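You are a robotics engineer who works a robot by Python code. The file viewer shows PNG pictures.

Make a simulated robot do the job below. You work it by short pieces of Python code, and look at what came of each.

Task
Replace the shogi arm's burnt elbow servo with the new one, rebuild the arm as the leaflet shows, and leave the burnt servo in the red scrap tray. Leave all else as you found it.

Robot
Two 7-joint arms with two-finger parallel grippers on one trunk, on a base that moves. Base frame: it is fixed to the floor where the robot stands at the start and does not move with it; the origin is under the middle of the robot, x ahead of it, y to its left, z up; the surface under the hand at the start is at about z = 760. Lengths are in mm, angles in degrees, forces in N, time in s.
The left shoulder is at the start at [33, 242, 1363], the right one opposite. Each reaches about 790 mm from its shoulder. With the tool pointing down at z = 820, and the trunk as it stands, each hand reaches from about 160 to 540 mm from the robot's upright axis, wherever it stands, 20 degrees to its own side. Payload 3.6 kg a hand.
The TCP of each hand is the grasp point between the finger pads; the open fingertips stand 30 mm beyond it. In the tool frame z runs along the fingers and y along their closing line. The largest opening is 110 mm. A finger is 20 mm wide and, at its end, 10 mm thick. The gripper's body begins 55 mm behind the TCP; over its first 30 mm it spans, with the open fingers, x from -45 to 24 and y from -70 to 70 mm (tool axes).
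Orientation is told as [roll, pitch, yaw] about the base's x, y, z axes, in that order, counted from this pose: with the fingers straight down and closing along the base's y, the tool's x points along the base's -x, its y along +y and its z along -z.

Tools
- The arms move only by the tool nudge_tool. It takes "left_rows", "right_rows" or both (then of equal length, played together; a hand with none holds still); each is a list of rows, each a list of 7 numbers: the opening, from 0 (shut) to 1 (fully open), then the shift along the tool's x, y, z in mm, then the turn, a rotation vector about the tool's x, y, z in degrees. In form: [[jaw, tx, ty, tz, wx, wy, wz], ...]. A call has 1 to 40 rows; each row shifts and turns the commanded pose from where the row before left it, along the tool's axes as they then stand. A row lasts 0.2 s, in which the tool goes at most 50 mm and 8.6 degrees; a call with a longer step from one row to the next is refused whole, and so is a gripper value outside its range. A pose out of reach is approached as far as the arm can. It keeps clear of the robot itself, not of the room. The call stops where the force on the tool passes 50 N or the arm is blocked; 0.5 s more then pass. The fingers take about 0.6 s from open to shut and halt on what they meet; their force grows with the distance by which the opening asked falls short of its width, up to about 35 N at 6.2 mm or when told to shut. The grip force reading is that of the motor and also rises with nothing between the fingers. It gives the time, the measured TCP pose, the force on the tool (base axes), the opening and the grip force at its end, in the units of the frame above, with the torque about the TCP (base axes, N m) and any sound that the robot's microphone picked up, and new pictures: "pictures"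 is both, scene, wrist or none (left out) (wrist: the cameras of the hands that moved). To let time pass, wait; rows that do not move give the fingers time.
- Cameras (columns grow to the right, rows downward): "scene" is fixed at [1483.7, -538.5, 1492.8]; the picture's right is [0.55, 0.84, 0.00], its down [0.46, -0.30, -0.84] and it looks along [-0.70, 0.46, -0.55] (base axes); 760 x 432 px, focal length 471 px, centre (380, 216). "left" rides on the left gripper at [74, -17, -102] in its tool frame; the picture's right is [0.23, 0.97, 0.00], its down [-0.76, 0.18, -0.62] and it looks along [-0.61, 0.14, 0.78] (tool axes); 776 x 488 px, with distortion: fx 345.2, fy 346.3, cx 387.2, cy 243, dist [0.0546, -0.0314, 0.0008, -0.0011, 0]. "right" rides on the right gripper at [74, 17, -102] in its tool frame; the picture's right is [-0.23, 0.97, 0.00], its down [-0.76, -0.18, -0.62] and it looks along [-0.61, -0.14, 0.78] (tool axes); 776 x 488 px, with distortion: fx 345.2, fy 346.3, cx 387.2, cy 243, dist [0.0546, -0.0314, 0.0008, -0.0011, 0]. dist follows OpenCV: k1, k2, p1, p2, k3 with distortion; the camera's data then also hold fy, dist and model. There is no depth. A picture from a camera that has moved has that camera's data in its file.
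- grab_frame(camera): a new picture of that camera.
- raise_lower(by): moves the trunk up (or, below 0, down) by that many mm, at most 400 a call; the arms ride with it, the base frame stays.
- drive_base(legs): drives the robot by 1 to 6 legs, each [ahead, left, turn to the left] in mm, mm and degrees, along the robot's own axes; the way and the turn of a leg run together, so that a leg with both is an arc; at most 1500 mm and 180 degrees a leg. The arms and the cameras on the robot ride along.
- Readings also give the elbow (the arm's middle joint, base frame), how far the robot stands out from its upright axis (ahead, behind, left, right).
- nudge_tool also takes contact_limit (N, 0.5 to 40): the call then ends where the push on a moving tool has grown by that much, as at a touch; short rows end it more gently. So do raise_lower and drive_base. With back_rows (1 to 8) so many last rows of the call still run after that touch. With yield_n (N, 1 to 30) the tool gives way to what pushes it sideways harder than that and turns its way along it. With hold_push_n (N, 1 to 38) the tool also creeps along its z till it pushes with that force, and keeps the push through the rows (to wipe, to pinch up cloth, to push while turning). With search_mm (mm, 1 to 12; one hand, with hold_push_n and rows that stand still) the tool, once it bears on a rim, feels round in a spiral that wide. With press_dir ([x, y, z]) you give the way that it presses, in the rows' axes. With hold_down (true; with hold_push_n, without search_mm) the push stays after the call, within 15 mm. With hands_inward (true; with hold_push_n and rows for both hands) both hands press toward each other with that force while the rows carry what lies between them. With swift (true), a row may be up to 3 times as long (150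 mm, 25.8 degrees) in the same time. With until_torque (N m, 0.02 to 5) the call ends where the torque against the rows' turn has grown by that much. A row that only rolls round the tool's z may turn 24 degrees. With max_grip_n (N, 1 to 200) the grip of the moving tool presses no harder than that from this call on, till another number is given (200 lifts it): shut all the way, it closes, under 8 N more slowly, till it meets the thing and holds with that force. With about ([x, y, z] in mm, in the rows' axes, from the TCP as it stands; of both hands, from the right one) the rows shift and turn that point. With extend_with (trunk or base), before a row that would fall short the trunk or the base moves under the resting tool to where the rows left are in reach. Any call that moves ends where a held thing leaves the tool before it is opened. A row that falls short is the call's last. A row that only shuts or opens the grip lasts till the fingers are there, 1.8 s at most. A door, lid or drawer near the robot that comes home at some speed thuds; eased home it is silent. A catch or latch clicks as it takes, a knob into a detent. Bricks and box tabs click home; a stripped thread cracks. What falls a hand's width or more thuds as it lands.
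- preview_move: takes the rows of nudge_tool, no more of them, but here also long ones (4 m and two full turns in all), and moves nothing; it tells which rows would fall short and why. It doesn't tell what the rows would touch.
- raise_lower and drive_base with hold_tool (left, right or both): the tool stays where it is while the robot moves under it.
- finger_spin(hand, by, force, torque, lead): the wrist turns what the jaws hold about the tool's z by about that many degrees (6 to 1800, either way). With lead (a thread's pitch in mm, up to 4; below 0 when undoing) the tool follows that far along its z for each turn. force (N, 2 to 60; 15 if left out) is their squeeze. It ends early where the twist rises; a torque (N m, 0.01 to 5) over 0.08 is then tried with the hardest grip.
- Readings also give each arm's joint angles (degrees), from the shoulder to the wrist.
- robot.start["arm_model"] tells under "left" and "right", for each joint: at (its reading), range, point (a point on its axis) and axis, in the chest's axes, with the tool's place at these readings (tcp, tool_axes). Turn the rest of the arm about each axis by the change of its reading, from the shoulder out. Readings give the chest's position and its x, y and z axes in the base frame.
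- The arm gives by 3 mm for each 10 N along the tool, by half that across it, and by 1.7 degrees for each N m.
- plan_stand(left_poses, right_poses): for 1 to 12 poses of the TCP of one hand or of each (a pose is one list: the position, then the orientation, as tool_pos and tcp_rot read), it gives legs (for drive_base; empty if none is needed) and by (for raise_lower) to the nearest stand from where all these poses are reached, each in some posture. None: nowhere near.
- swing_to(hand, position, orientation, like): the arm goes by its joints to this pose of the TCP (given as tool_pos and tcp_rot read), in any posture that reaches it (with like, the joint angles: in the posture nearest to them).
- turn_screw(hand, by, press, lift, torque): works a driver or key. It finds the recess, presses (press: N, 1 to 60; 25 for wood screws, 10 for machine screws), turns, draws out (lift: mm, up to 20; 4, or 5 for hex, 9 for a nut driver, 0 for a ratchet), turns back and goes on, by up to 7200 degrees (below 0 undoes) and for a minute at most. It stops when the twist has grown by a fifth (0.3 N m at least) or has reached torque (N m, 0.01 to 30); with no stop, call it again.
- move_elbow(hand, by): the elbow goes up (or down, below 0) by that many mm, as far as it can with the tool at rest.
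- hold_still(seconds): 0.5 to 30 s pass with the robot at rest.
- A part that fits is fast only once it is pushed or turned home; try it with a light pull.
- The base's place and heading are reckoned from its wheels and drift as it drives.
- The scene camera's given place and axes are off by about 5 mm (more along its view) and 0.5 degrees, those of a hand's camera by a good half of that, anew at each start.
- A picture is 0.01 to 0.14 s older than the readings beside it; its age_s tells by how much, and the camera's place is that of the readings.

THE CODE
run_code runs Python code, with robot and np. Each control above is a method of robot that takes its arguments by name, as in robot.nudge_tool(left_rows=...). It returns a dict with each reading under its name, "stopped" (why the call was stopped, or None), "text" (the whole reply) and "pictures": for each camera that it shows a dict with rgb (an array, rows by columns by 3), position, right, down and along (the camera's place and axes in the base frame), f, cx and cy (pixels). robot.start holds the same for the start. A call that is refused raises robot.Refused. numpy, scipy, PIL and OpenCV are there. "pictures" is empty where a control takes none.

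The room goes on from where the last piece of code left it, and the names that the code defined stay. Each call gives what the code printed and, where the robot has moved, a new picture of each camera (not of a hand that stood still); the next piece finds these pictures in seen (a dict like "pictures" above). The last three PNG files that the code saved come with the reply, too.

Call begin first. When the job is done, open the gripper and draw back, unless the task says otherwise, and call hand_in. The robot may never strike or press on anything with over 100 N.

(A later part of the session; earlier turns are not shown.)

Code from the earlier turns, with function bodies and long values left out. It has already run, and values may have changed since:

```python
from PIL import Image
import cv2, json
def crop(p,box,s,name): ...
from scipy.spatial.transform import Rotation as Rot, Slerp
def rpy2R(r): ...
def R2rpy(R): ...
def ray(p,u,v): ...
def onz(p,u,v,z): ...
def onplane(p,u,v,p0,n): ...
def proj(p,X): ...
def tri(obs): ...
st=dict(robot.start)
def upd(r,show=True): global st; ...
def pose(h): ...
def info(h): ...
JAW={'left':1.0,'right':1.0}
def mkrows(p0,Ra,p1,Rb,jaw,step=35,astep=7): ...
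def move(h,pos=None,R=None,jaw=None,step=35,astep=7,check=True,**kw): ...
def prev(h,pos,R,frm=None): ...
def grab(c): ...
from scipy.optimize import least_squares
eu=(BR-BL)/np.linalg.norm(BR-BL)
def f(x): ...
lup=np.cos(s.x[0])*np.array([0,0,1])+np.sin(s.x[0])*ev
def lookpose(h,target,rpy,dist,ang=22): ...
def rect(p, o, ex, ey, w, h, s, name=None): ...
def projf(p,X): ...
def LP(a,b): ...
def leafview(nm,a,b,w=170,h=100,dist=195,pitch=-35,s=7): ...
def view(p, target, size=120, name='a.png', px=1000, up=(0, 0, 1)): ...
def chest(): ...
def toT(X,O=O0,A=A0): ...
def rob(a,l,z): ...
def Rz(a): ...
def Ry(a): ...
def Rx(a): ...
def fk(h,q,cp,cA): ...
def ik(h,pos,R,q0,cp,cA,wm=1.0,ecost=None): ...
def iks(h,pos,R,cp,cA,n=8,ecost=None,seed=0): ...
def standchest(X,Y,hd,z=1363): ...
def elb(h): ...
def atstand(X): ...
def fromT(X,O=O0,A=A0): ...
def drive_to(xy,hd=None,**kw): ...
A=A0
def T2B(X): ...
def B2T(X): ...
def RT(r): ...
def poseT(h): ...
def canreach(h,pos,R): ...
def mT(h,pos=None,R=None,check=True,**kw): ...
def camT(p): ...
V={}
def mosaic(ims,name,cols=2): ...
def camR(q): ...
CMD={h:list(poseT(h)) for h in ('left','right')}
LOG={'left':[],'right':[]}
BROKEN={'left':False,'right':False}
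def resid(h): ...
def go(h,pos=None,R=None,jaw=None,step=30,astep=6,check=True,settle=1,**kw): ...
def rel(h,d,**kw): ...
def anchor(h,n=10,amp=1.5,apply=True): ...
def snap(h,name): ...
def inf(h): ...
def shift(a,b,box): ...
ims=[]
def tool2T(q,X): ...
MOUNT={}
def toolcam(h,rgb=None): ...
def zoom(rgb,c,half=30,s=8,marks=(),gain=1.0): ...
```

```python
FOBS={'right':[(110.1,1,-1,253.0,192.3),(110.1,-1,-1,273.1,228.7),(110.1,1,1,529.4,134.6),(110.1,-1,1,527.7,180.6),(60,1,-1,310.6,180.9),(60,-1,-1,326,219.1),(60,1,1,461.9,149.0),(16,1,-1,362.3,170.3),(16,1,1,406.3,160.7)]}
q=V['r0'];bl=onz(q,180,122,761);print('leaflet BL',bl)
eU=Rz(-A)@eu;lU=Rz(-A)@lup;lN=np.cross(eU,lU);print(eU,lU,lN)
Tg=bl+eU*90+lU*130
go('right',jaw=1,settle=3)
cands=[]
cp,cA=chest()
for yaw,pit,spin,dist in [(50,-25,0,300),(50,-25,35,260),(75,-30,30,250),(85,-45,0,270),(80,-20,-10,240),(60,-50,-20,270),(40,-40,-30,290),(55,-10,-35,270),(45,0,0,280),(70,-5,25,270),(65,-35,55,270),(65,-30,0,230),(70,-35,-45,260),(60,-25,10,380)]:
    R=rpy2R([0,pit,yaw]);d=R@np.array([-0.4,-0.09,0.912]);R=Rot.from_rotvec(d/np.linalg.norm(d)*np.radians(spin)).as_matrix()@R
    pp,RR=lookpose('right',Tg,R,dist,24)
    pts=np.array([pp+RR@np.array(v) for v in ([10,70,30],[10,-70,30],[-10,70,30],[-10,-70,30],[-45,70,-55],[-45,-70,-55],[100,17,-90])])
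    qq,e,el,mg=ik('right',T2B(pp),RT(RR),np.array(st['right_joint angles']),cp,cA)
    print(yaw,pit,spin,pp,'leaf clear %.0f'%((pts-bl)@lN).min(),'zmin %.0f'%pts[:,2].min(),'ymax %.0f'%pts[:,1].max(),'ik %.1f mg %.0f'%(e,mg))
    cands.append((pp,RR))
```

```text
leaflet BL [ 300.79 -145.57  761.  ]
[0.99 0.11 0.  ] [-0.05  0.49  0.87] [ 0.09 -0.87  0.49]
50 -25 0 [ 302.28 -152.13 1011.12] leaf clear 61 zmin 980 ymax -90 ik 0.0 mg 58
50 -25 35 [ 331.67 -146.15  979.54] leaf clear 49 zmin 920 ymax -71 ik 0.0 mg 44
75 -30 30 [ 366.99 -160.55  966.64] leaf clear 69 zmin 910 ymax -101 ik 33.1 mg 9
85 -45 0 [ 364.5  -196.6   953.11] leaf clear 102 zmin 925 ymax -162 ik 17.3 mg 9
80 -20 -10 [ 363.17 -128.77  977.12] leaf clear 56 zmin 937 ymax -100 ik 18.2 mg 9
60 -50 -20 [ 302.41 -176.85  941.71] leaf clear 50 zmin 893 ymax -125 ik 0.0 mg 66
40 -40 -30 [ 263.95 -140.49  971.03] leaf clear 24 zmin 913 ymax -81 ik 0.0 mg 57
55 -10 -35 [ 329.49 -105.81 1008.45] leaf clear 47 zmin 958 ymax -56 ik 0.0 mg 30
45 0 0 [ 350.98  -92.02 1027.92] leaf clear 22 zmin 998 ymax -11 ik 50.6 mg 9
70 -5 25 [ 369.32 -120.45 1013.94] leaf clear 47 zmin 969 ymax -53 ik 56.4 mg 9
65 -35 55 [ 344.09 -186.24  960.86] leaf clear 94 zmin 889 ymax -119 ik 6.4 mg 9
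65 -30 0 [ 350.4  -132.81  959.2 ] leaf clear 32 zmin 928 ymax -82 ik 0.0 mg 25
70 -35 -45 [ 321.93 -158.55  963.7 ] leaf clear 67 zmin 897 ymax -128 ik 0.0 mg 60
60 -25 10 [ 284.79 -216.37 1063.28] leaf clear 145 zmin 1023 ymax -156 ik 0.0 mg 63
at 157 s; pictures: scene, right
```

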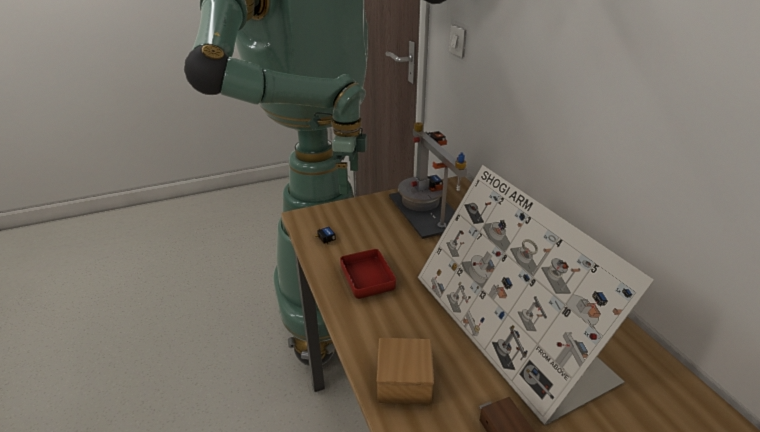

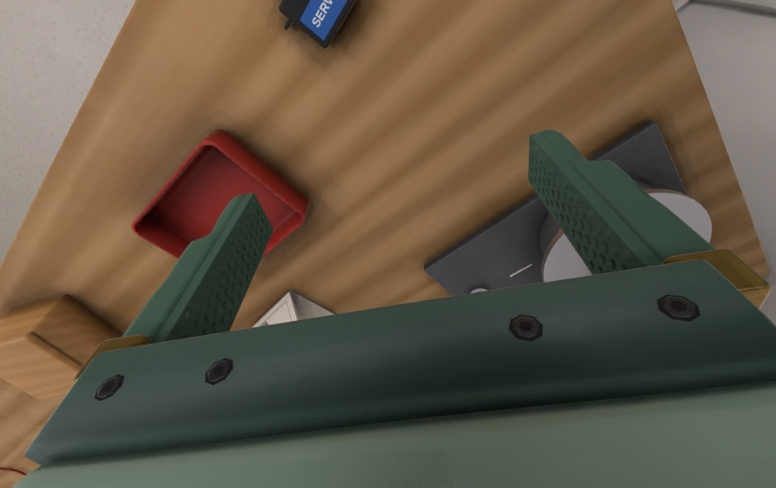

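```python
CAL=[]
go('right',[200,-230,1030],[0,-20,55])
for i in (13,0,1,10,2,11,3,5,12,6,7,4,9,8):
    pp,RR=cands[i];pp=pp+np.array([-45,-25,5])
    if i in (8,9): pp=pp+[-35,-20,0]
    try:
        go('right',pp,RR,settle=3)
    except RuntimeError as e:
        print(i,e)
        if 'stopped' in str(e): break
        continue
    snap('right','c%d'%i);CAL.append('c%d'%i);print(i,resid('right'))
ims=[rect(V[k],bl+lU*310-eU*10,eU,-lU,300,320,1.2) for k in CAL]
mosaic(ims,'a.png',5)
```

```text
13 [ 1.46  0.02  2.22  0.25 -0.11 -0.24]
0 [ 0.22  1.15 -1.22 -0.06 -0.07 -0.04]
1 [-0.13 -0.03  0.56  0.17 -0.05  0.01]
10 [-0.37  0.64 -0.06  0.21 -0.24 -0.16]
2 [ 0.46 -1.04 -0.94  0.02 -0.09 -0.04]
11 [ 0.55 -0.96 -1.8   0.24 -0.21 -0.05]
3 [-1.84 -2.17 -1.61  0.36 -0.46 -0.13]
5 [-2.3  -0.75  1.09  0.41 -0.    0.17]
12 [ 0.02  0.03 -1.    0.16 -0.2  -0.24]
6 [-1.32  0.57 -0.83 -0.09 -0.26 -0.13]
7 [-1.01 -1.94 -0.05  0.29 -0.05  0.08]
4 [-0.95  0.12  0.88 -0.13  0.07 -0.16]
9 [-0.15  0.05  0.56 -0.11 -0.08  0.16]
8 [-1.17  0.36  0.68  0.14 -0.14  0.1 ]
at 184 s; pictures: scene, right, a.png
```

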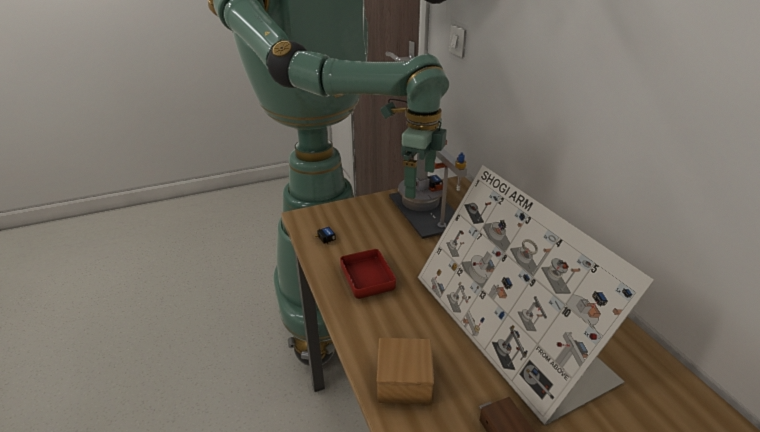

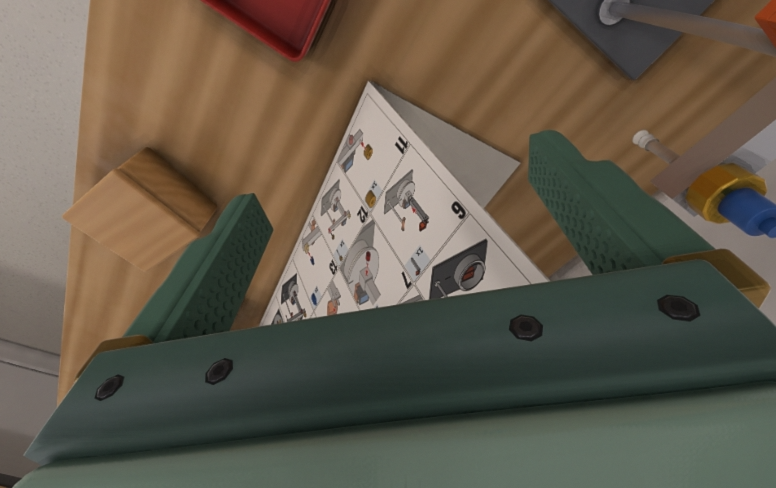

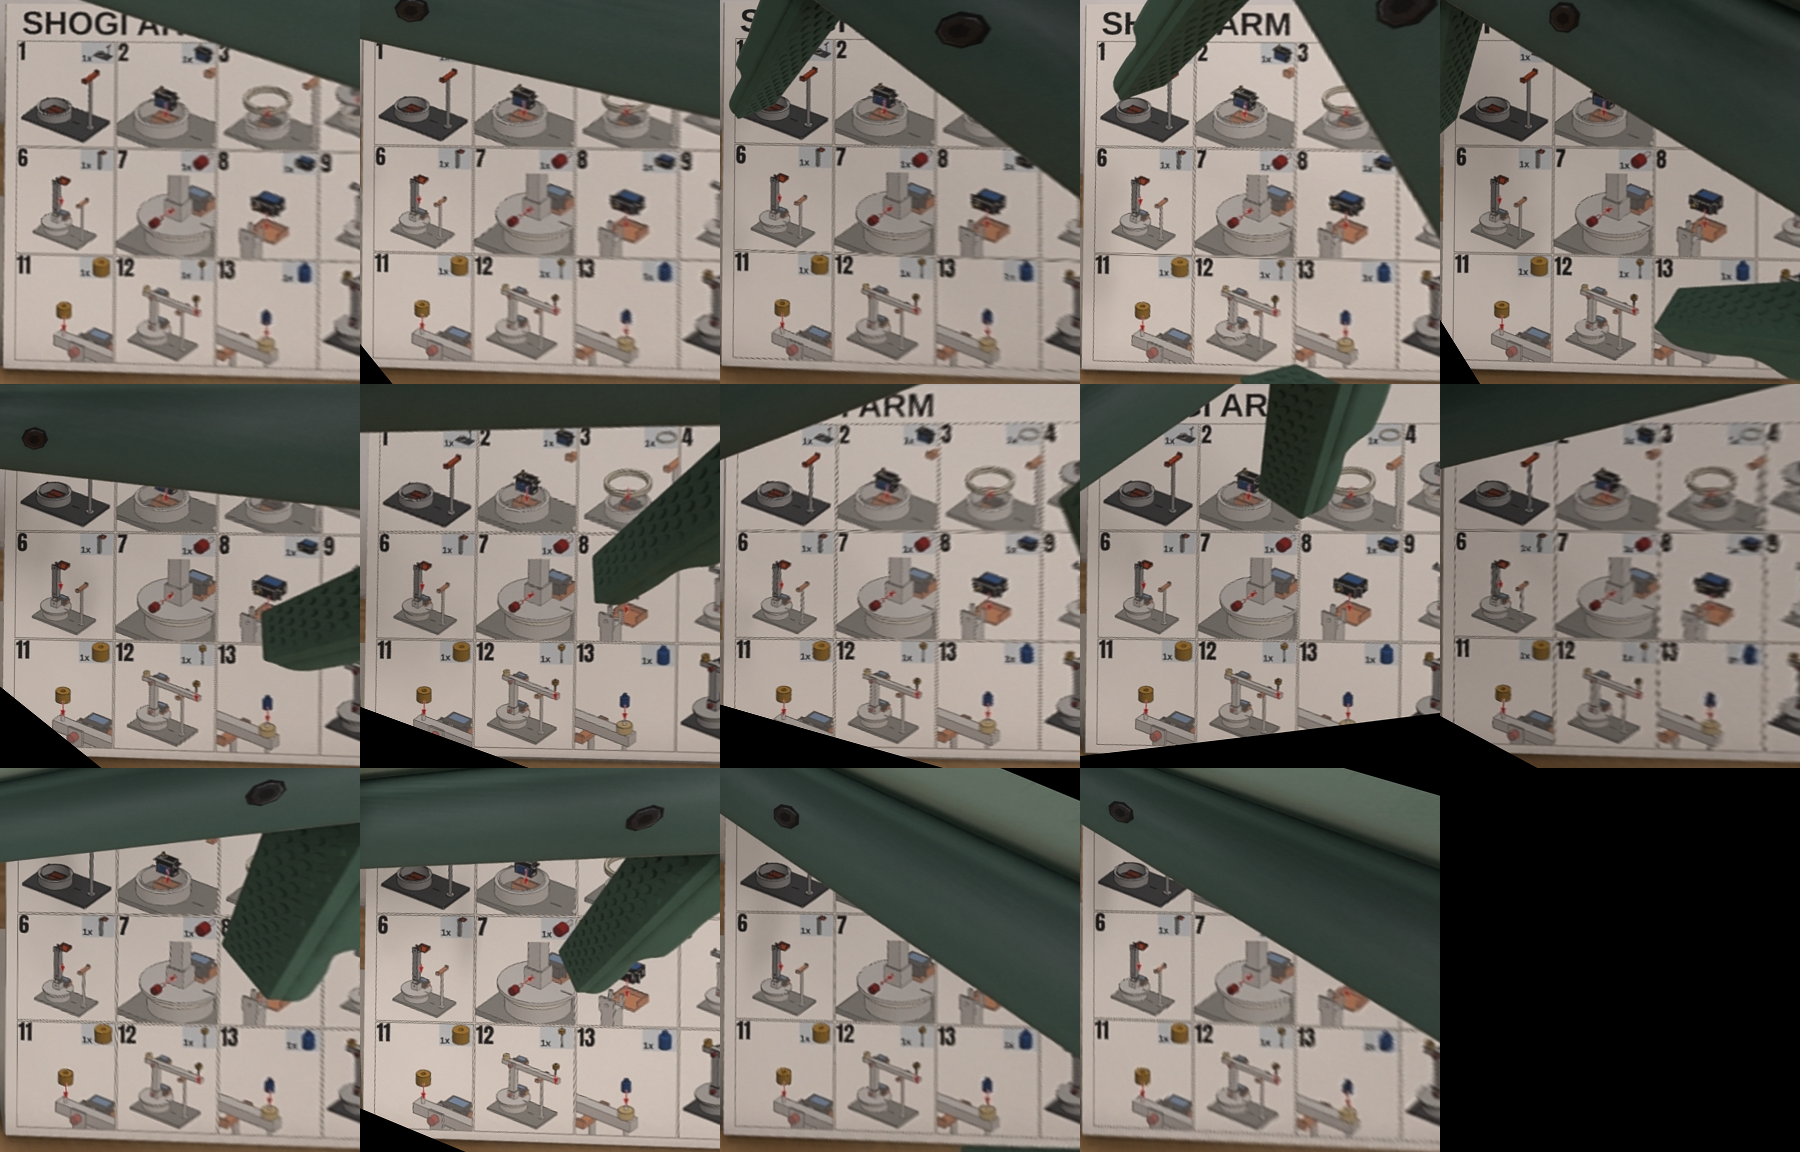

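```python
def rv2R(v): return Rot.from_rotvec(np.radians(v)).as_matrix()
def R2rv(R): return np.degrees(Rot.from_matrix(R).as_rotvec())
REPM={}
def repmount(h):
    ts=[];Rs=[]
    for q in V.values():
        if q.get('hand')==h and 'res' in q:
            p=q['tp']+q['res'][:3]/2;R=rv2R(q['res'][3:]/2)@q['tR']
            ts.append(R.T@(q['rep'][0]-p));Rs.append(R.T@q['rep'][1])
    REPM[h]=[np.mean(ts,0),Rot.from_matrix(np.array(Rs)).mean().as_matrix()];print(len(ts),REPM[h][0],np.std(ts,0),R2rv(REPM[h][1]@MOUNT[h][1].T))
repmount('right')
def toolest(q,wc=1.0):
    h=q['hand'];Rc=q['rep'][1]@REPM[h][1].T;pc=q['rep'][0]-q['tR']@REPM[h][0]
    d2=np.r_[pc-q['tp'],R2rv(Rc@q['tR'].T)];d=(q['res']+d2)/(2+wc)
    return q['tp']+d[:3],rv2R(d[3:])@q['tR']
def setcam(q,tp=None,tR=None,M=None):
    if tp is None: tp,tR=toolest(q)
    M=MOUNT[q['hand']] if M is None else M
    q['position']=tp+tR@M[0];q['right'],q['down'],q['along']=(tR@M[1]).T;q['ep'],q['eR']=tp,tR;return q
SC=2.0;o_=bl+lU*310-eU*10
G={k:cv2.GaussianBlur(cv2.cvtColor(rect(V[k],o_,eU,-lU,260,320,SC),cv2.COLOR_RGB2GRAY).astype(np.float32),(0,0),1.5) for k in CAL}
ref=G['c13'];mask=np.zeros(ref.shape,np.uint8);mask[110:590,40:480]=1
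pts=cv2.goodFeaturesToTrack(ref,70,0.02,25,mask=mask,blockSize=9)[:,0].astype(int)
obs=[]
for j,(x,y) in enumerate(pts):
    T_=ref[y-18:y+19,x-18:x+19]
    for i,k in enumerate(CAL):
        x0,y0=max(0,x-36),max(0,y-36);m=cv2.matchTemplate(G[k][y0:y+37,x0:x+37],T_,cv2.TM_CCOEFF_NORMED)
        _,mx,_,(u,v)=cv2.minMaxLoc(m)
        if mx<0.93 or not(0<u<m.shape[1]-1 and 0<v<m.shape[0]-1): continue
        du=0.5*(m[v,u-1]-m[v,u+1])/(m[v,u-1]-2*m[v,u]+m[v,u+1]);dv=0.5*(m[v-1,u]-m[v+1,u])/(m[v-1,u]-2*m[v,u]+m[v+1,u])
        X=o_+eU*(x0+u+du+18)/SC-lU*(y0+v+dv+18)/SC
        obs.append((i,j,*projf(V[k],X)[0]))
obs=np.array(obs);print(len(obs),np.bincount(obs[:,0].astype(int)))
NOM={h:[MOUNT[h][0].copy(),MOUNT[h][1].copy()] for h in MOUNT}
TE=[toolest(V[k]) for k in CAL];P0=np.array([o_+eU*x/SC-lU*y/SC for x,y in pts]);nv=len(CAL);npt=len(pts)
def unpack(x):
    M=[NOM['right'][0]+x[:3],rv2R(x[3:6])@NOM['right'][1]];D=x[6:6+6*nv].reshape(nv,6)
    pl=x[6+6*nv:9+6*nv];uv=x[9+6*nv:].reshape(npt,2)
    Pw=P0+uv[:,:1]*eU+uv[:,1:]*lU+(pl[0]+pl[1]*(pts[:,0]-250)/200+pl[2]*(pts[:,1]-350)/200)[:,None]*lN
    return M,D,Pw
def fres(x):
    M,D,Pw=unpack(x);out=[]
    for i,k in enumerate(CAL):
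        q=setcam(dict(V[k]),TE[i][0]+D[i,:3],rv2R(D[i,3:])@TE[i][1],M);s=obs[:,0]==i
        out.append(((projf(q,Pw[obs[s,1].astype(int)])-obs[s,2:])/0.25).ravel())
    return np.r_[np.concatenate(out),(D[:,:3]/0.4).ravel(),(D[:,3:]/0.08).ravel(),x[:3]/3,x[3:6]/0.3,x[9+6*nv:]/100]
s=least_squares(fres,np.zeros(9+6*nv+2*npt),loss='soft_l1',f_scale=2,max_nfev=30)
cov=np.linalg.pinv(s.jac.T@s.jac);print(s.x[:6],np.sqrt(np.diag(cov))[:6],'rms px',np.sqrt(np.mean(s.fun[:2*len(obs)]**2))*0.25);M,D,Pw=unpack(s.x);print(D.std(0))
MOUNT['right']=M
tc=toolcam('right')
for g,sx,sy,u,v in FOBS['right']: print(g,sx,sy,onplane(tc,u,v,[0,sy*(g/2+1),0],[0,1,0]) if g>50 else '',onplane(tc,u,v,[0,0,30],[0,0,1]))
```

```text
19 [  72.91   17.06 -102.5 ] [0.62 1.04 0.57] [-0.   -0.08  0.04]
861 [70 68 65 68 60 58 63 68 63 69 57 56 47 49]
[-5.24 -2.88  3.89 -0.37  0.25 -0.46] [0.49 0.32 0.9  0.06 0.05 0.09] rms px 0.09995706024650419
[0.43 0.33 0.34 0.04 0.05 0.04]
110.1 1 -1 [  9.14 -56.05  29.66] [  8.98 -56.24  30.  ]
110.1 -1 -1 [-10.38 -56.05  30.11] [-10.31 -55.99  30.  ]
110.1 1 1 [ 9.   56.05 29.35] [ 8.7  56.26 30.  ]
110.1 -1 1 [-10.64  56.05  29.42] [-11.    56.24  30.  ]
60 1 -1 [  8.75 -31.    30.11] [  8.8  -30.96  30.  ]
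60 -1 -1 [-10.58 -31.    29.98] [-10.6  -31.01  30.  ]
60 1 1 [ 9.11 31.   29.32] [ 8.79 31.09 30.  ]
16 1 -1  [ 8.74 -8.96 30.  ]
16 1 1  [ 8.87  9.17 30.  ]
at 184 s; pictures: none, as the robot has not moved
```

```python
MOUNT['right'][0]=MOUNT['right'][0]+[0.7,0,0]
_snap0=snap
def snap(h,name):
    q=_snap0(h,name)
    if h in REPM: setcam(q)
    return q
go('right',[230,-150,1090],[0,-10,55])
for nm,X,rp in (('p0',[190,-70,1075],[0,-30,70]),('p1',[195,0,1095],[0,0,45]),('p2',[185,0,1095],[0,-5,0]),('e0',[0,5,1075],[0,0,0]),('e1',[25,10,1075],[0,0,45]),('e2',[0,10,1075],[0,0,90]),('e3',[0,-60,1040],[0,-40,90])):
    go('right',X,rp,settle=3);snap('right',nm);inf('right')
mosaic([V[k]['rgb'][:330] for k in ('p0','p1','p2','e0','e1','e2')],'a.png')
```

```text
right cmd [ 190.  -70. 1075.] [  0. -30.  70.] res [-1.3 -1.1  0.5  0.1 -0.3 -0.1] F [-0.1  0.7 -0.4] Tq [ 14. -17.   0.] gap 110.0 grip 0.0 el [  56. -423. 1174.] q [ 57  30 -52  92  84 -91  31]
right cmd [ 195.    0. 1095.] [ 0.  0. 45.] res [-0.6 -0.2  1.5 -0.1 -0.1  0.1] F [-0.6  0.4  0.5] Tq [ 0.  0. 10.] gap 110.0 grip 0.0 el [  33. -242. 1268.] q [  80   -1  -62   38  100 -119   57]
right cmd [ 185.    0. 1095.] [ 0. -5.  0.] res [ 0.5 -0.3 -0.4 -0.  -0.1 -0. ] F [ 0.3 -0.3 -0.8] Tq [17. 14. 10.] gap 110.0 grip 0.0 el [  46. -262. 1256.] q [  79    2  -66   50   99 -118  110]
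right cmd [   0.    5. 1075.] [0. 0. 0.] res [-1.2  1.  -0.6  0.1 -0.4 -0.1] F [ 1.   0.  -0.2] Tq [  6. -29.   0.] gap 110.0 grip 0.0 el [  46. -278. 1233.] q [  75    5  -78   87  113 -122  148]
right cmd [  25.   10. 1075.] [ 0.  0. 45.] res [-0.5  0.2  0.6 -0.1 -0.1 -0.1] F [ 1.  -0.9  0. ] Tq [ 0.  0. 10.] gap 110.0 grip 0.0 el [  35. -273. 1208.] q [  70    4  -70   82  111 -131  100]
right cmd [   0.   10. 1075.] [ 0.  0. 90.] res [-1.1  0.2 -0.1 -0.1  0.2 -0.1] F [-0.2  0.1 -0.1] Tq [29.  6.  0.] gap 110.0 grip 0.1 el [  22. -268. 1187.] q [  65    2  -66   86  112 -139   64]
right cmd [   0.  -60. 1040.] [ -0. -40.  90.] res [-0.2 -0.3 -0.6 -0.  -0.2 -0.2] F [ 0.7 -0.2 -0.3] Tq [-39.  -9.  20.] gap 110.0 grip 0.0 el [ -58. -433. 1053.] q [ 25  21 -39 121  71 -98  22]
at 200 s; pictures: scene, right, a.png
```

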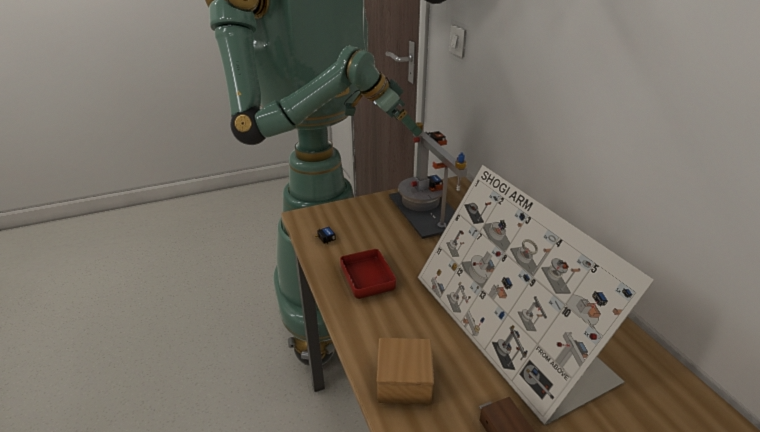

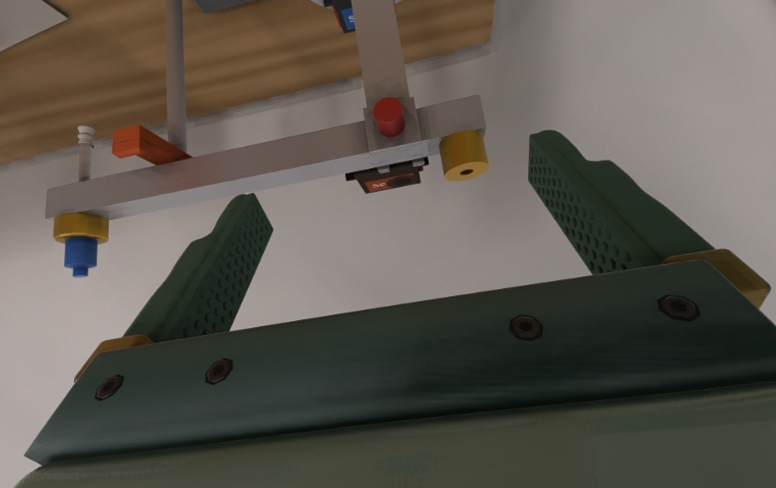

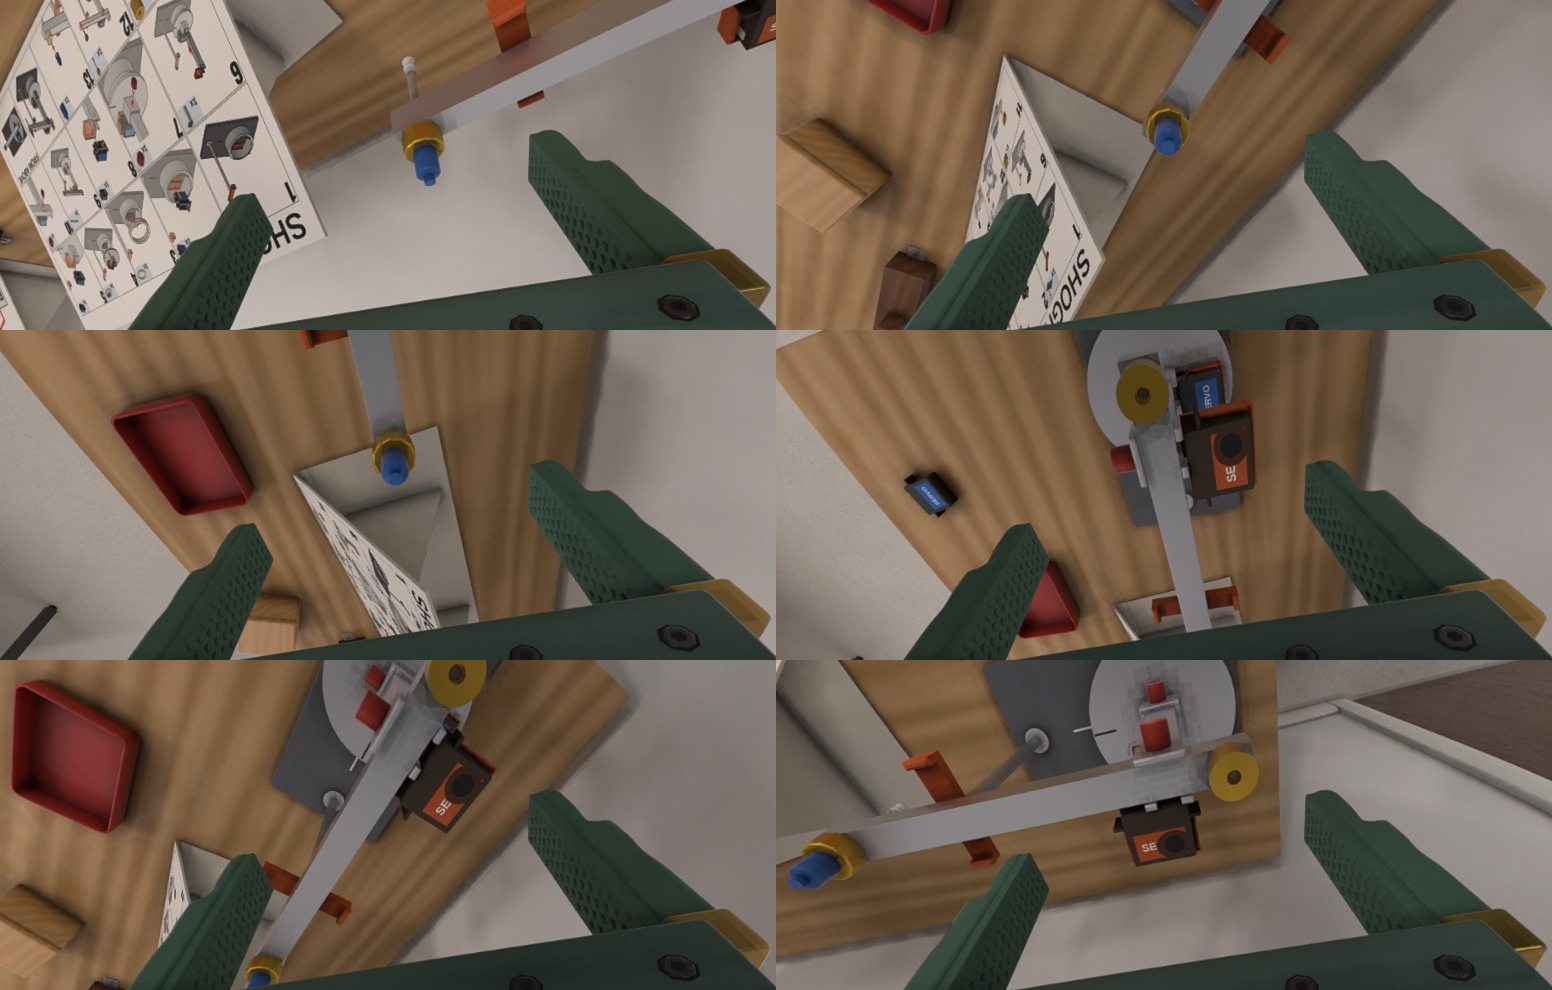

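```python
go('right',[0,-60,1090],[0,-15,90])
upd(robot.move_elbow(hand='right',by=150));inf('right')
def blob(q,uv,half=8,dark=True):
    g=cv2.cvtColor(np.ascontiguousarray(q['rgb']),cv2.COLOR_RGB2GRAY).astype(float);x,y=int(uv[0]),int(uv[1])
    w=g[y-half:y+half+1,x-half:x+half+1];t=np.clip((np.percentile(w,80)-w)/(np.percentile(w,80)-np.percentile(w,10)),0,1);t=np.clip(t*2-0.5,0,1)
    yy,xx=np.mgrid[-half:half+1,-half:half+1];return x+(t*xx).sum()/t.sum(),y+(t*yy).sum()/t.sum()
ob=[(V[k],*blob(V[k],uv,11)) for k,uv in (('e0',(366,66)),('e1',(457,13)),('e2',(458,117)),('e3',(466,171)))]
print(tri(ob))
print(tri([(V['p0'],430,182),(V['p1'],392,144),(V['p2'],395,144),(V['e2'],19,222)]))
def ortho(q,ax,val,a0,a1,b0,b1,s=8,gain=1.3,grid=10,lines=()):
    # ax 'z': a=X,b=Y ; 'y': a=X,b=Z ; 'x': a=Y,b=Z   (b upward in the picture)
    E=np.eye(3);ia,ib,ic={'z':(0,1,2),'y':(0,2,1),'x':(1,2,0)}[ax]
    im=rect(q,E[ia]*a0+E[ib]*b1+E[ic]*val,E[ia],-E[ib],a1-a0,b1-b0,s)
    im=np.ascontiguousarray(np.clip(im.astype(float)*gain,0,255).astype(np.uint8))
    for a in np.arange(np.ceil(a0/grid)*grid,a1,grid):
        cv2.putText(im,'%d'%a,(int((a-a0)*s)-8,12),0,0.4,(0,255,0),1)
        for b in np.arange(np.ceil(b0/grid)*grid,b1,grid):
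            cv2.drawMarker(im,(int(round((a-a0)*s)),int(round((b1-b)*s))),(0,255,0),cv2.MARKER_CROSS,5,1)
    for b in np.arange(np.ceil(b0/grid)*grid,b1,grid): cv2.putText(im,'%d'%b,(0,int((b1-b)*s)+4),0,0.4,(0,255,0),1)
    return im
mosaic([ortho(V['e2'],'z',989,-60,50,-40,70,7),ortho(V['e0'],'z',989,-60,50,-40,70,7),ortho(V['e1'],'z',989,-60,50,-40,70,7),ortho(V['e3'],'y',-10,-60,50,930,1040,7)],'a.png')
```

```text
right cmd [   0.  -60. 1090.] [  0. -15.  90.] res [-2.   0.   0.1 -0.  -0.2 -0.3] F [0.2 0.5 0. ] Tq [25. 26. 50.] gap 110.0 grip 0.0 el [  92. -381. 1298.] q [ 89  27 -94 114 102 -86  51]
(array([-37.33,   5.09, 996.16]), [array([ 2.4, -0.7]), array([-1.2, -0.5]), array([-0.4, -1.8]), array([0.4, 1. ])])
(array([ 196.  ,    2.62, 1017.6 ]), [array([ 1.6, -0.5]), array([-0.6,  0.6]), array([-1. ,  3.1]), array([ 3.3, -0.1])])
at 203 s; pictures: scene, right, a.png
```

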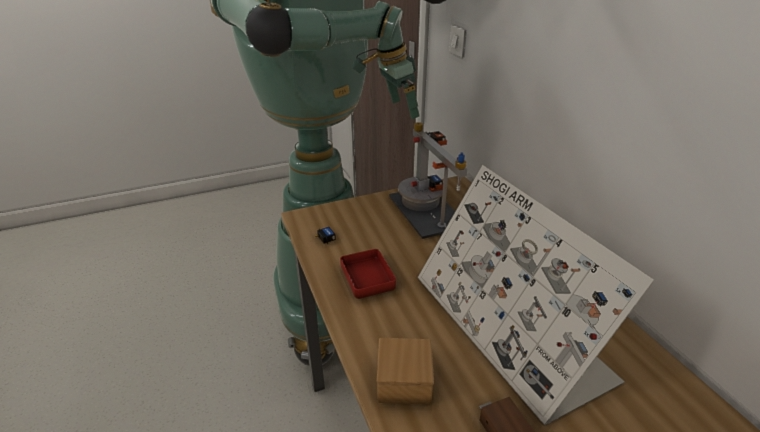

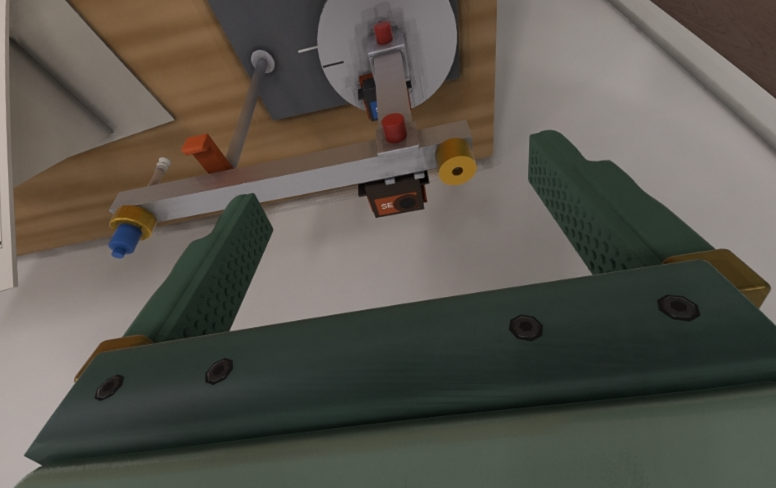

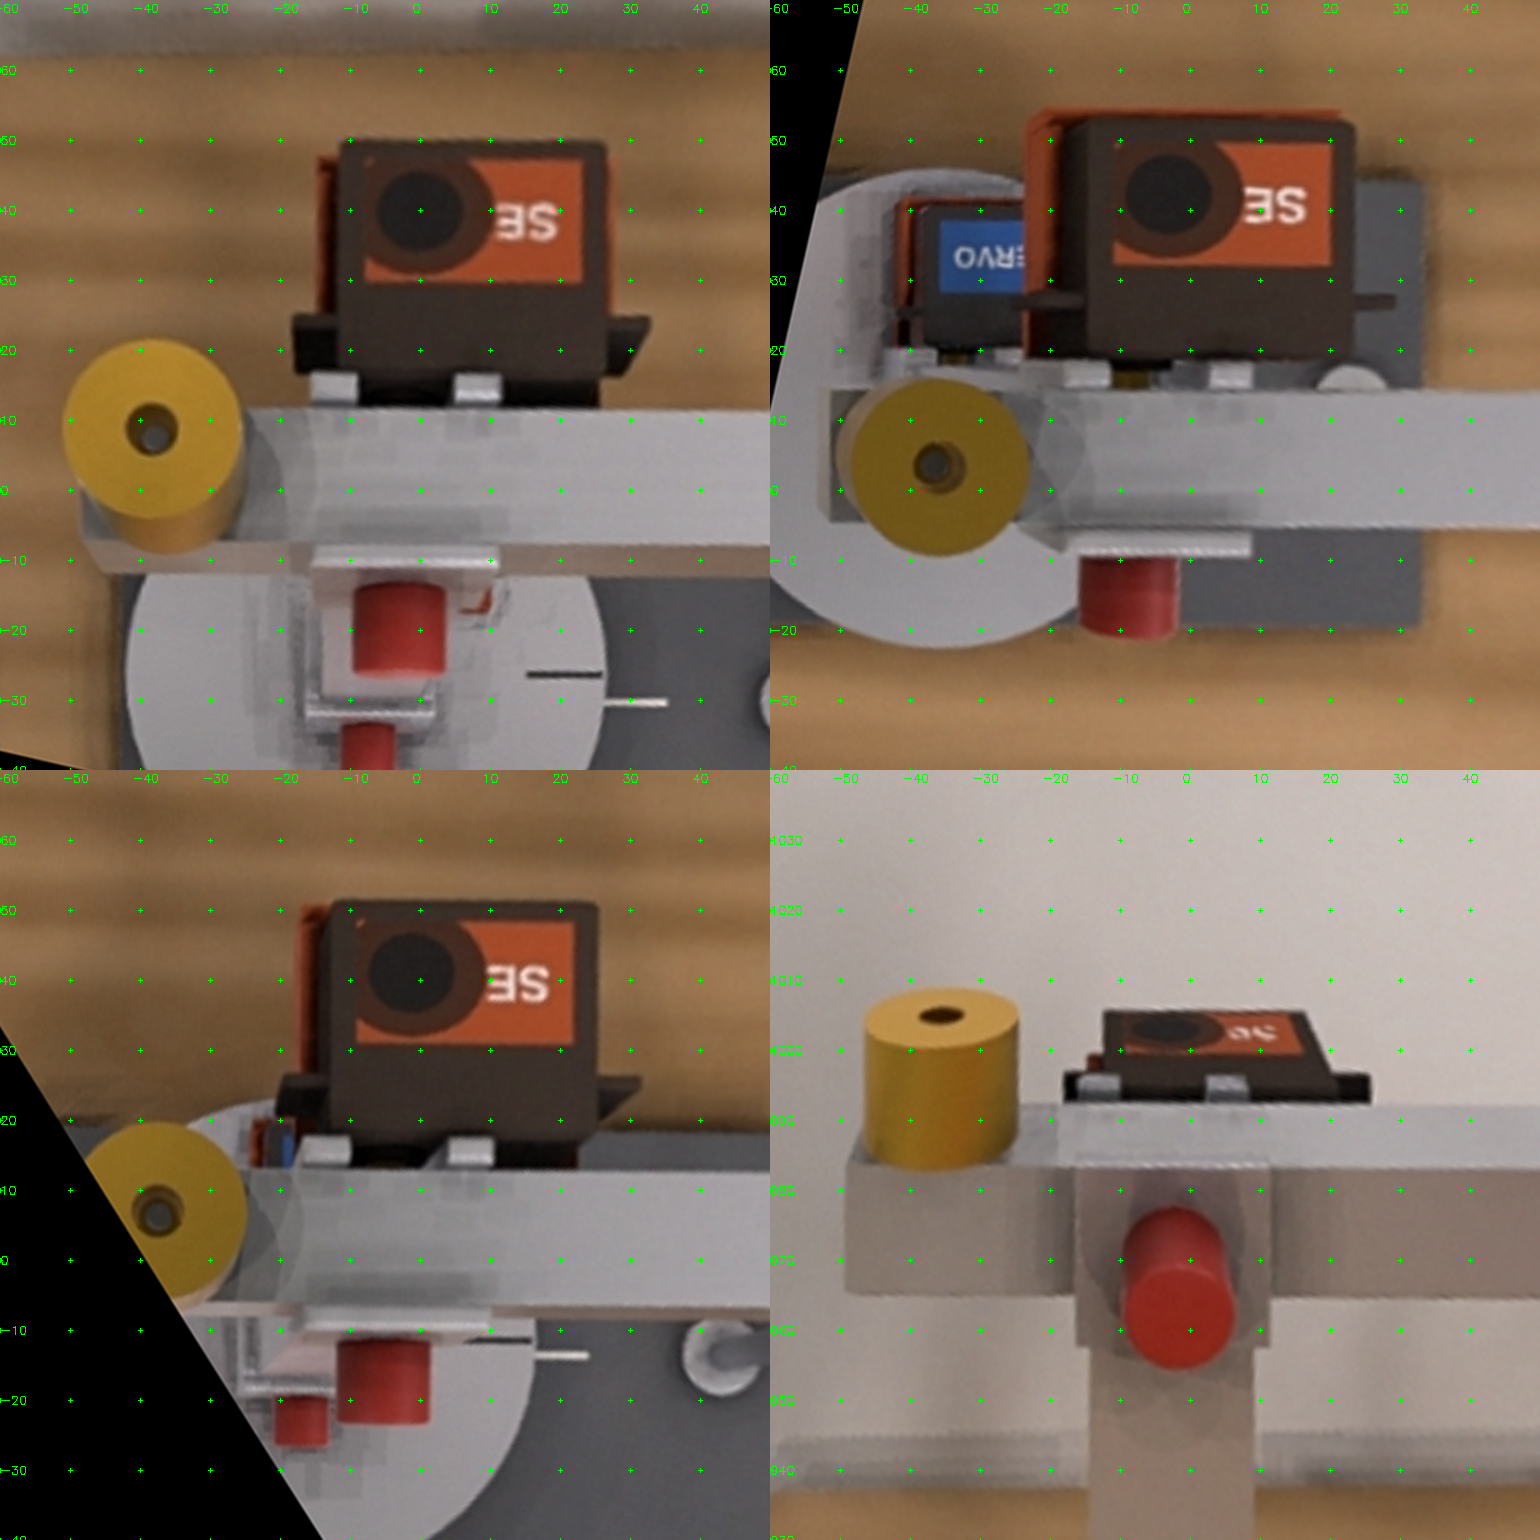

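```python
def triO(lst):
    ob=[]
    for k,X in lst: ob.append((V[k],*projf(V[k],X)[0]))
    X,e=tri(ob);return X,np.abs(e).max()
print('cheek FR',triO([('e2',[11.2,-10.9,989]),('e0',[8.5,-9.3,989]),('e1',[9.9,-10,989]),('e3',[11.3,-10,983.2])]))
print('servo BR',triO([('e2',[26.6,49.7,989]),('e0',[23.5,52.8,989]),('e1',[25.5,51.4,989]),('e3',[16.6,-10,1005.6])]))
print('label FL',triO([('e2',[-7.9,29.8,989]),('e0',[-11,32.4,989]),('e1',[-9,30.8,989])]))
print('label FR',triO([('e2',[23.1,29.7,989]),('e0',[20,32.2,989]),('e1',[22,30.8,989]),('e3',[16.2,-10,999.4])]))
print('cw top',triO([('e2',[-38.3,8.8,989]),('e0',[-35.7,3.3,989]),('e1',[-37.4,7.2,989]),('e3',[-35.5,-10,1005])]))
print('pin end',triO([('e2',[-2.9,-23.2,989]),('e3',[-1.6,-10,962])]))
mosaic([ortho(V['p1'],'z',981,160,240,-40,40,7),ortho(V['p2'],'z',981,160,240,-40,40,7),ortho(V['p0'],'z',981,160,240,-40,40,7),ortho(V['p0'],'y',3,160,240,950,1030,7),ortho(V['e3'],'y',3,160,240,950,1030,7),ortho(V['p2'],'x',197,-40,40,950,1030,7)],'a.png',3)
for k in ('p0','p1','p2','e3'): print(V[k]['position'])
```

```text
cheek FR (array([ 11.43,  -9.7 , 983.14]), np.float64(1.1))
servo BR (array([ 28.32,  54.7 , 980.49]), np.float64(0.7))
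label FL (array([ -7.99,  33.24, 981.23]), np.float64(0.8))
label FR (array([ 24.26,  33.13, 981.19]), np.float64(0.8))
cw top (array([-37.31,   4.79, 999.32]), np.float64(1.4))
pin end (array([ -1.94, -19.06, 967.9 ]), np.float64(0.7))
[ 139.06 -168.33 1125.27]
[ 135.86  -38.75 1193.93]
[ 107.4    14.33 1186.66]
[ -14.16 -176.38 1070.04]
at 203 s; pictures: a.png
```

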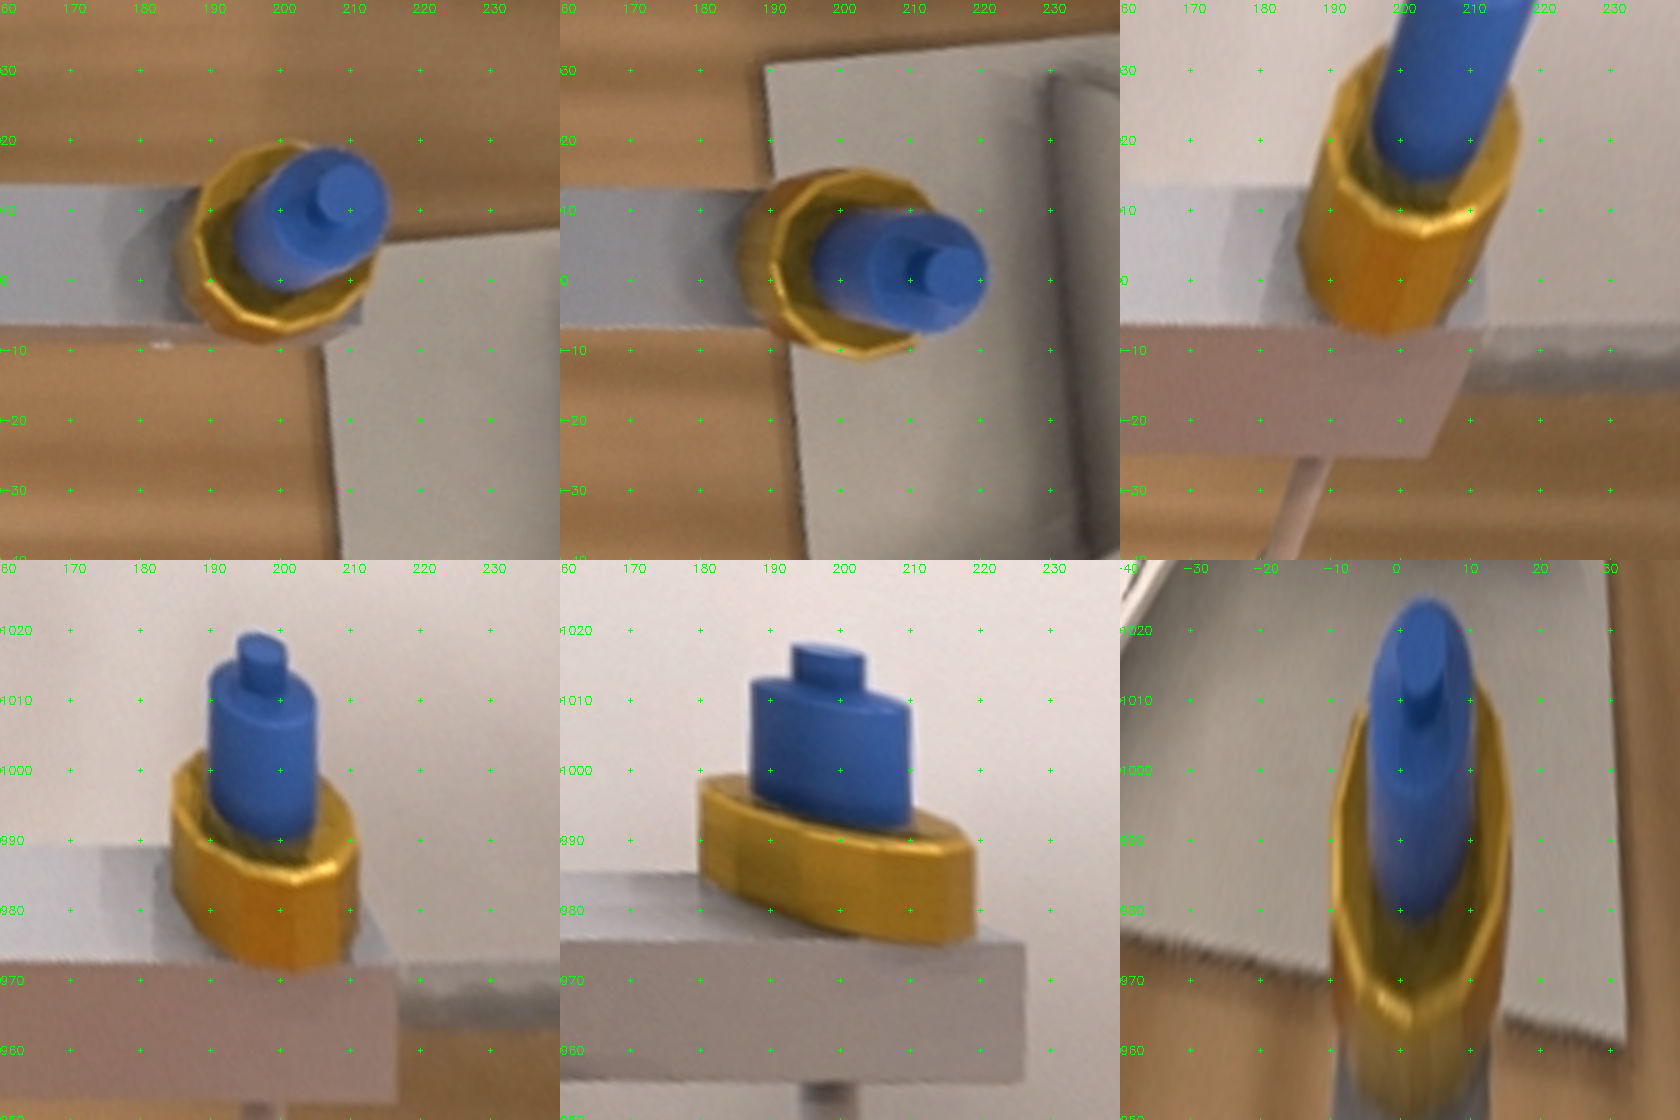

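```python
def circ(c,r,ax='z',n=48):
    t=np.linspace(0,2*np.pi,n+1);E=np.eye(3);ia,ib={'z':(0,1),'y':(0,2),'x':(1,2)}[ax]
    return np.array(c,float)+r*(np.cos(t)[:,None]*E[ia]+np.sin(t)[:,None]*E[ib])
def box(x0,x1,y0,y1,z): return np.array([[x0,y0,z],[x1,y0,z],[x1,y1,z],[x0,y1,z],[x0,y0,z]],float)
def look(q,c,size=70,px=700,lines=(),gain=1.3,name=None):
    v=view(q,c,size,None,px);im=np.ascontiguousarray(np.clip(v['rgb'].astype(float)*gain,0,255).astype(np.uint8))
    for l in lines:
        uv=projf(v,l);cv2.polylines(im,[np.round(uv*16).astype(np.int32)],False,(0,255,0),1,cv2.LINE_AA,4)
    if name: Image.fromarray(im).save(name)
    return im
def jw(mm): return (mm+0.6)/110.6
def F(h,s=0.6):
    r=upd(robot.hold_still(seconds=s));return np.round(Rz(-A)@r[h+'_force'],2)
TIP=np.array([197.7,3.2])
go('right',[100,-40,1110],[0,0,60],jaw=jw(34))
go('right',[*TIP,1075],[0,0,45]);inf('right')
go('right',[*TIP,1052],settle=3);q=snap('right','cap_a');inf('right')
look(q,[*TIP,1005],70,800,[circ([*TIP,1011],7),circ([*TIP,1017],3),circ([*TIP,994.5],12)],name='a.png');
```

```text
right cmd [ 197.7    3.2 1075. ] [ 0.  0. 45.] res [-0.5 -2.1  0.2 -0.  -0.1 -0.1] F [-0.9  0.1 -0.2] Tq [  2. -10.  30.] gap 33.9 grip 0.0 el [  42. -239. 1300.] q [  90   -1  -97   35  124 -100   49]
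right cmd [ 197.7    3.2 1052. ] [ 0.  0. 45.] res [ 0.  -2.8 -0.7 -0.  -0.3 -0.1] F [ 0.5 -0.4  0.1] Tq [17. 14. 30.] gap 33.9 grip 0.1 el [  36. -237. 1283.] q [ 87  -2 -97  32 122 -97  46]
at 207 s; pictures: scene, right, a.png
```

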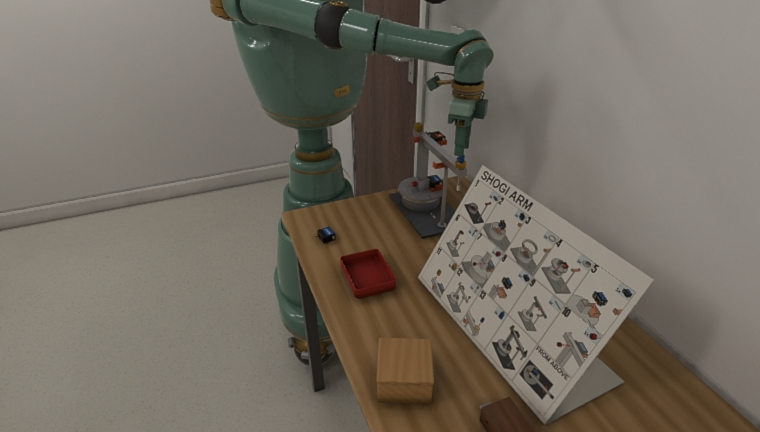

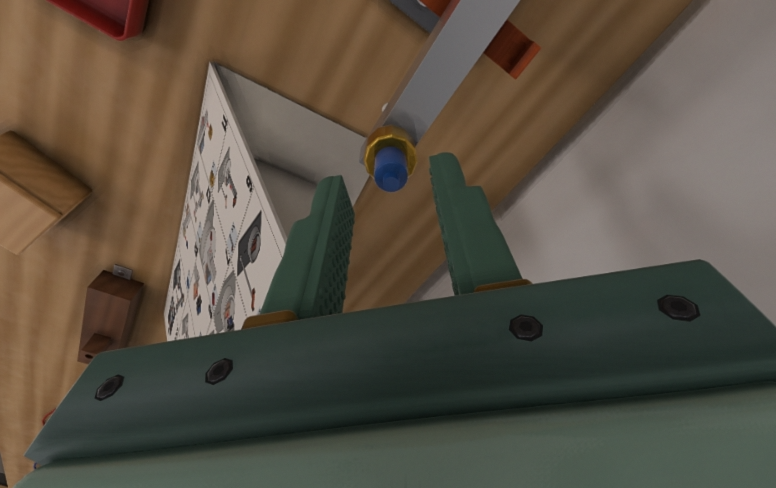

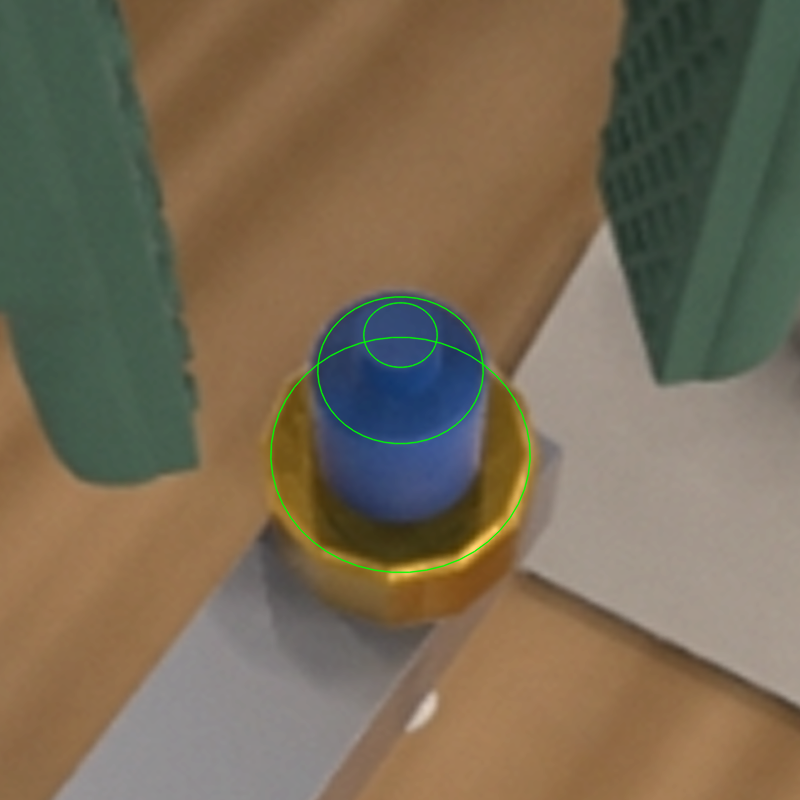

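```python
print(q['ep'],q['ep']-q['tp'])
d=np.r_[TIP,0]-q['ep'];d[2]=0
go('right',CMD['right'][0]+d+[0,0,-25],jaw=jw(24),step=8,settle=3,contact_limit=6);q=snap('right','cap_b');inf('right');print(q['ep'])
def toolline(q,pts): return (q['eR']@np.array(pts,float).T).T+q['ep']
def axis_marks(q,z0=15,z1=32):
    return [toolline(q,[[0,0,z0],[0,0,z1]])]
ep=q['ep']
look(q,[*TIP,1005],50,800,[circ([ep[0],ep[1],1011],7.5),circ([ep[0],ep[1],1017],3),circ([ep[0],ep[1],994.5],12.5)],name='a.png');
```

```text
[ 197.01    2.1  1051.5 ] [-0.69 -1.1  -0.5 ]
right cmd [ 198.39    4.3  1027.  ] [ 0.  0. 45.] res [-0.5 -0.4  1.  -0.  -0.1 -0.1] F [-0.6 -0.6  0. ] Tq [ 12.  -8. -50.] gap 23.9 grip 0.1 el [  24. -219. 1268.] q [ 84  -6 -97  24 120 -95  42]
[ 198.18    4.41 1027.4 ]
at 209 s; pictures: scene, right, a.png
```

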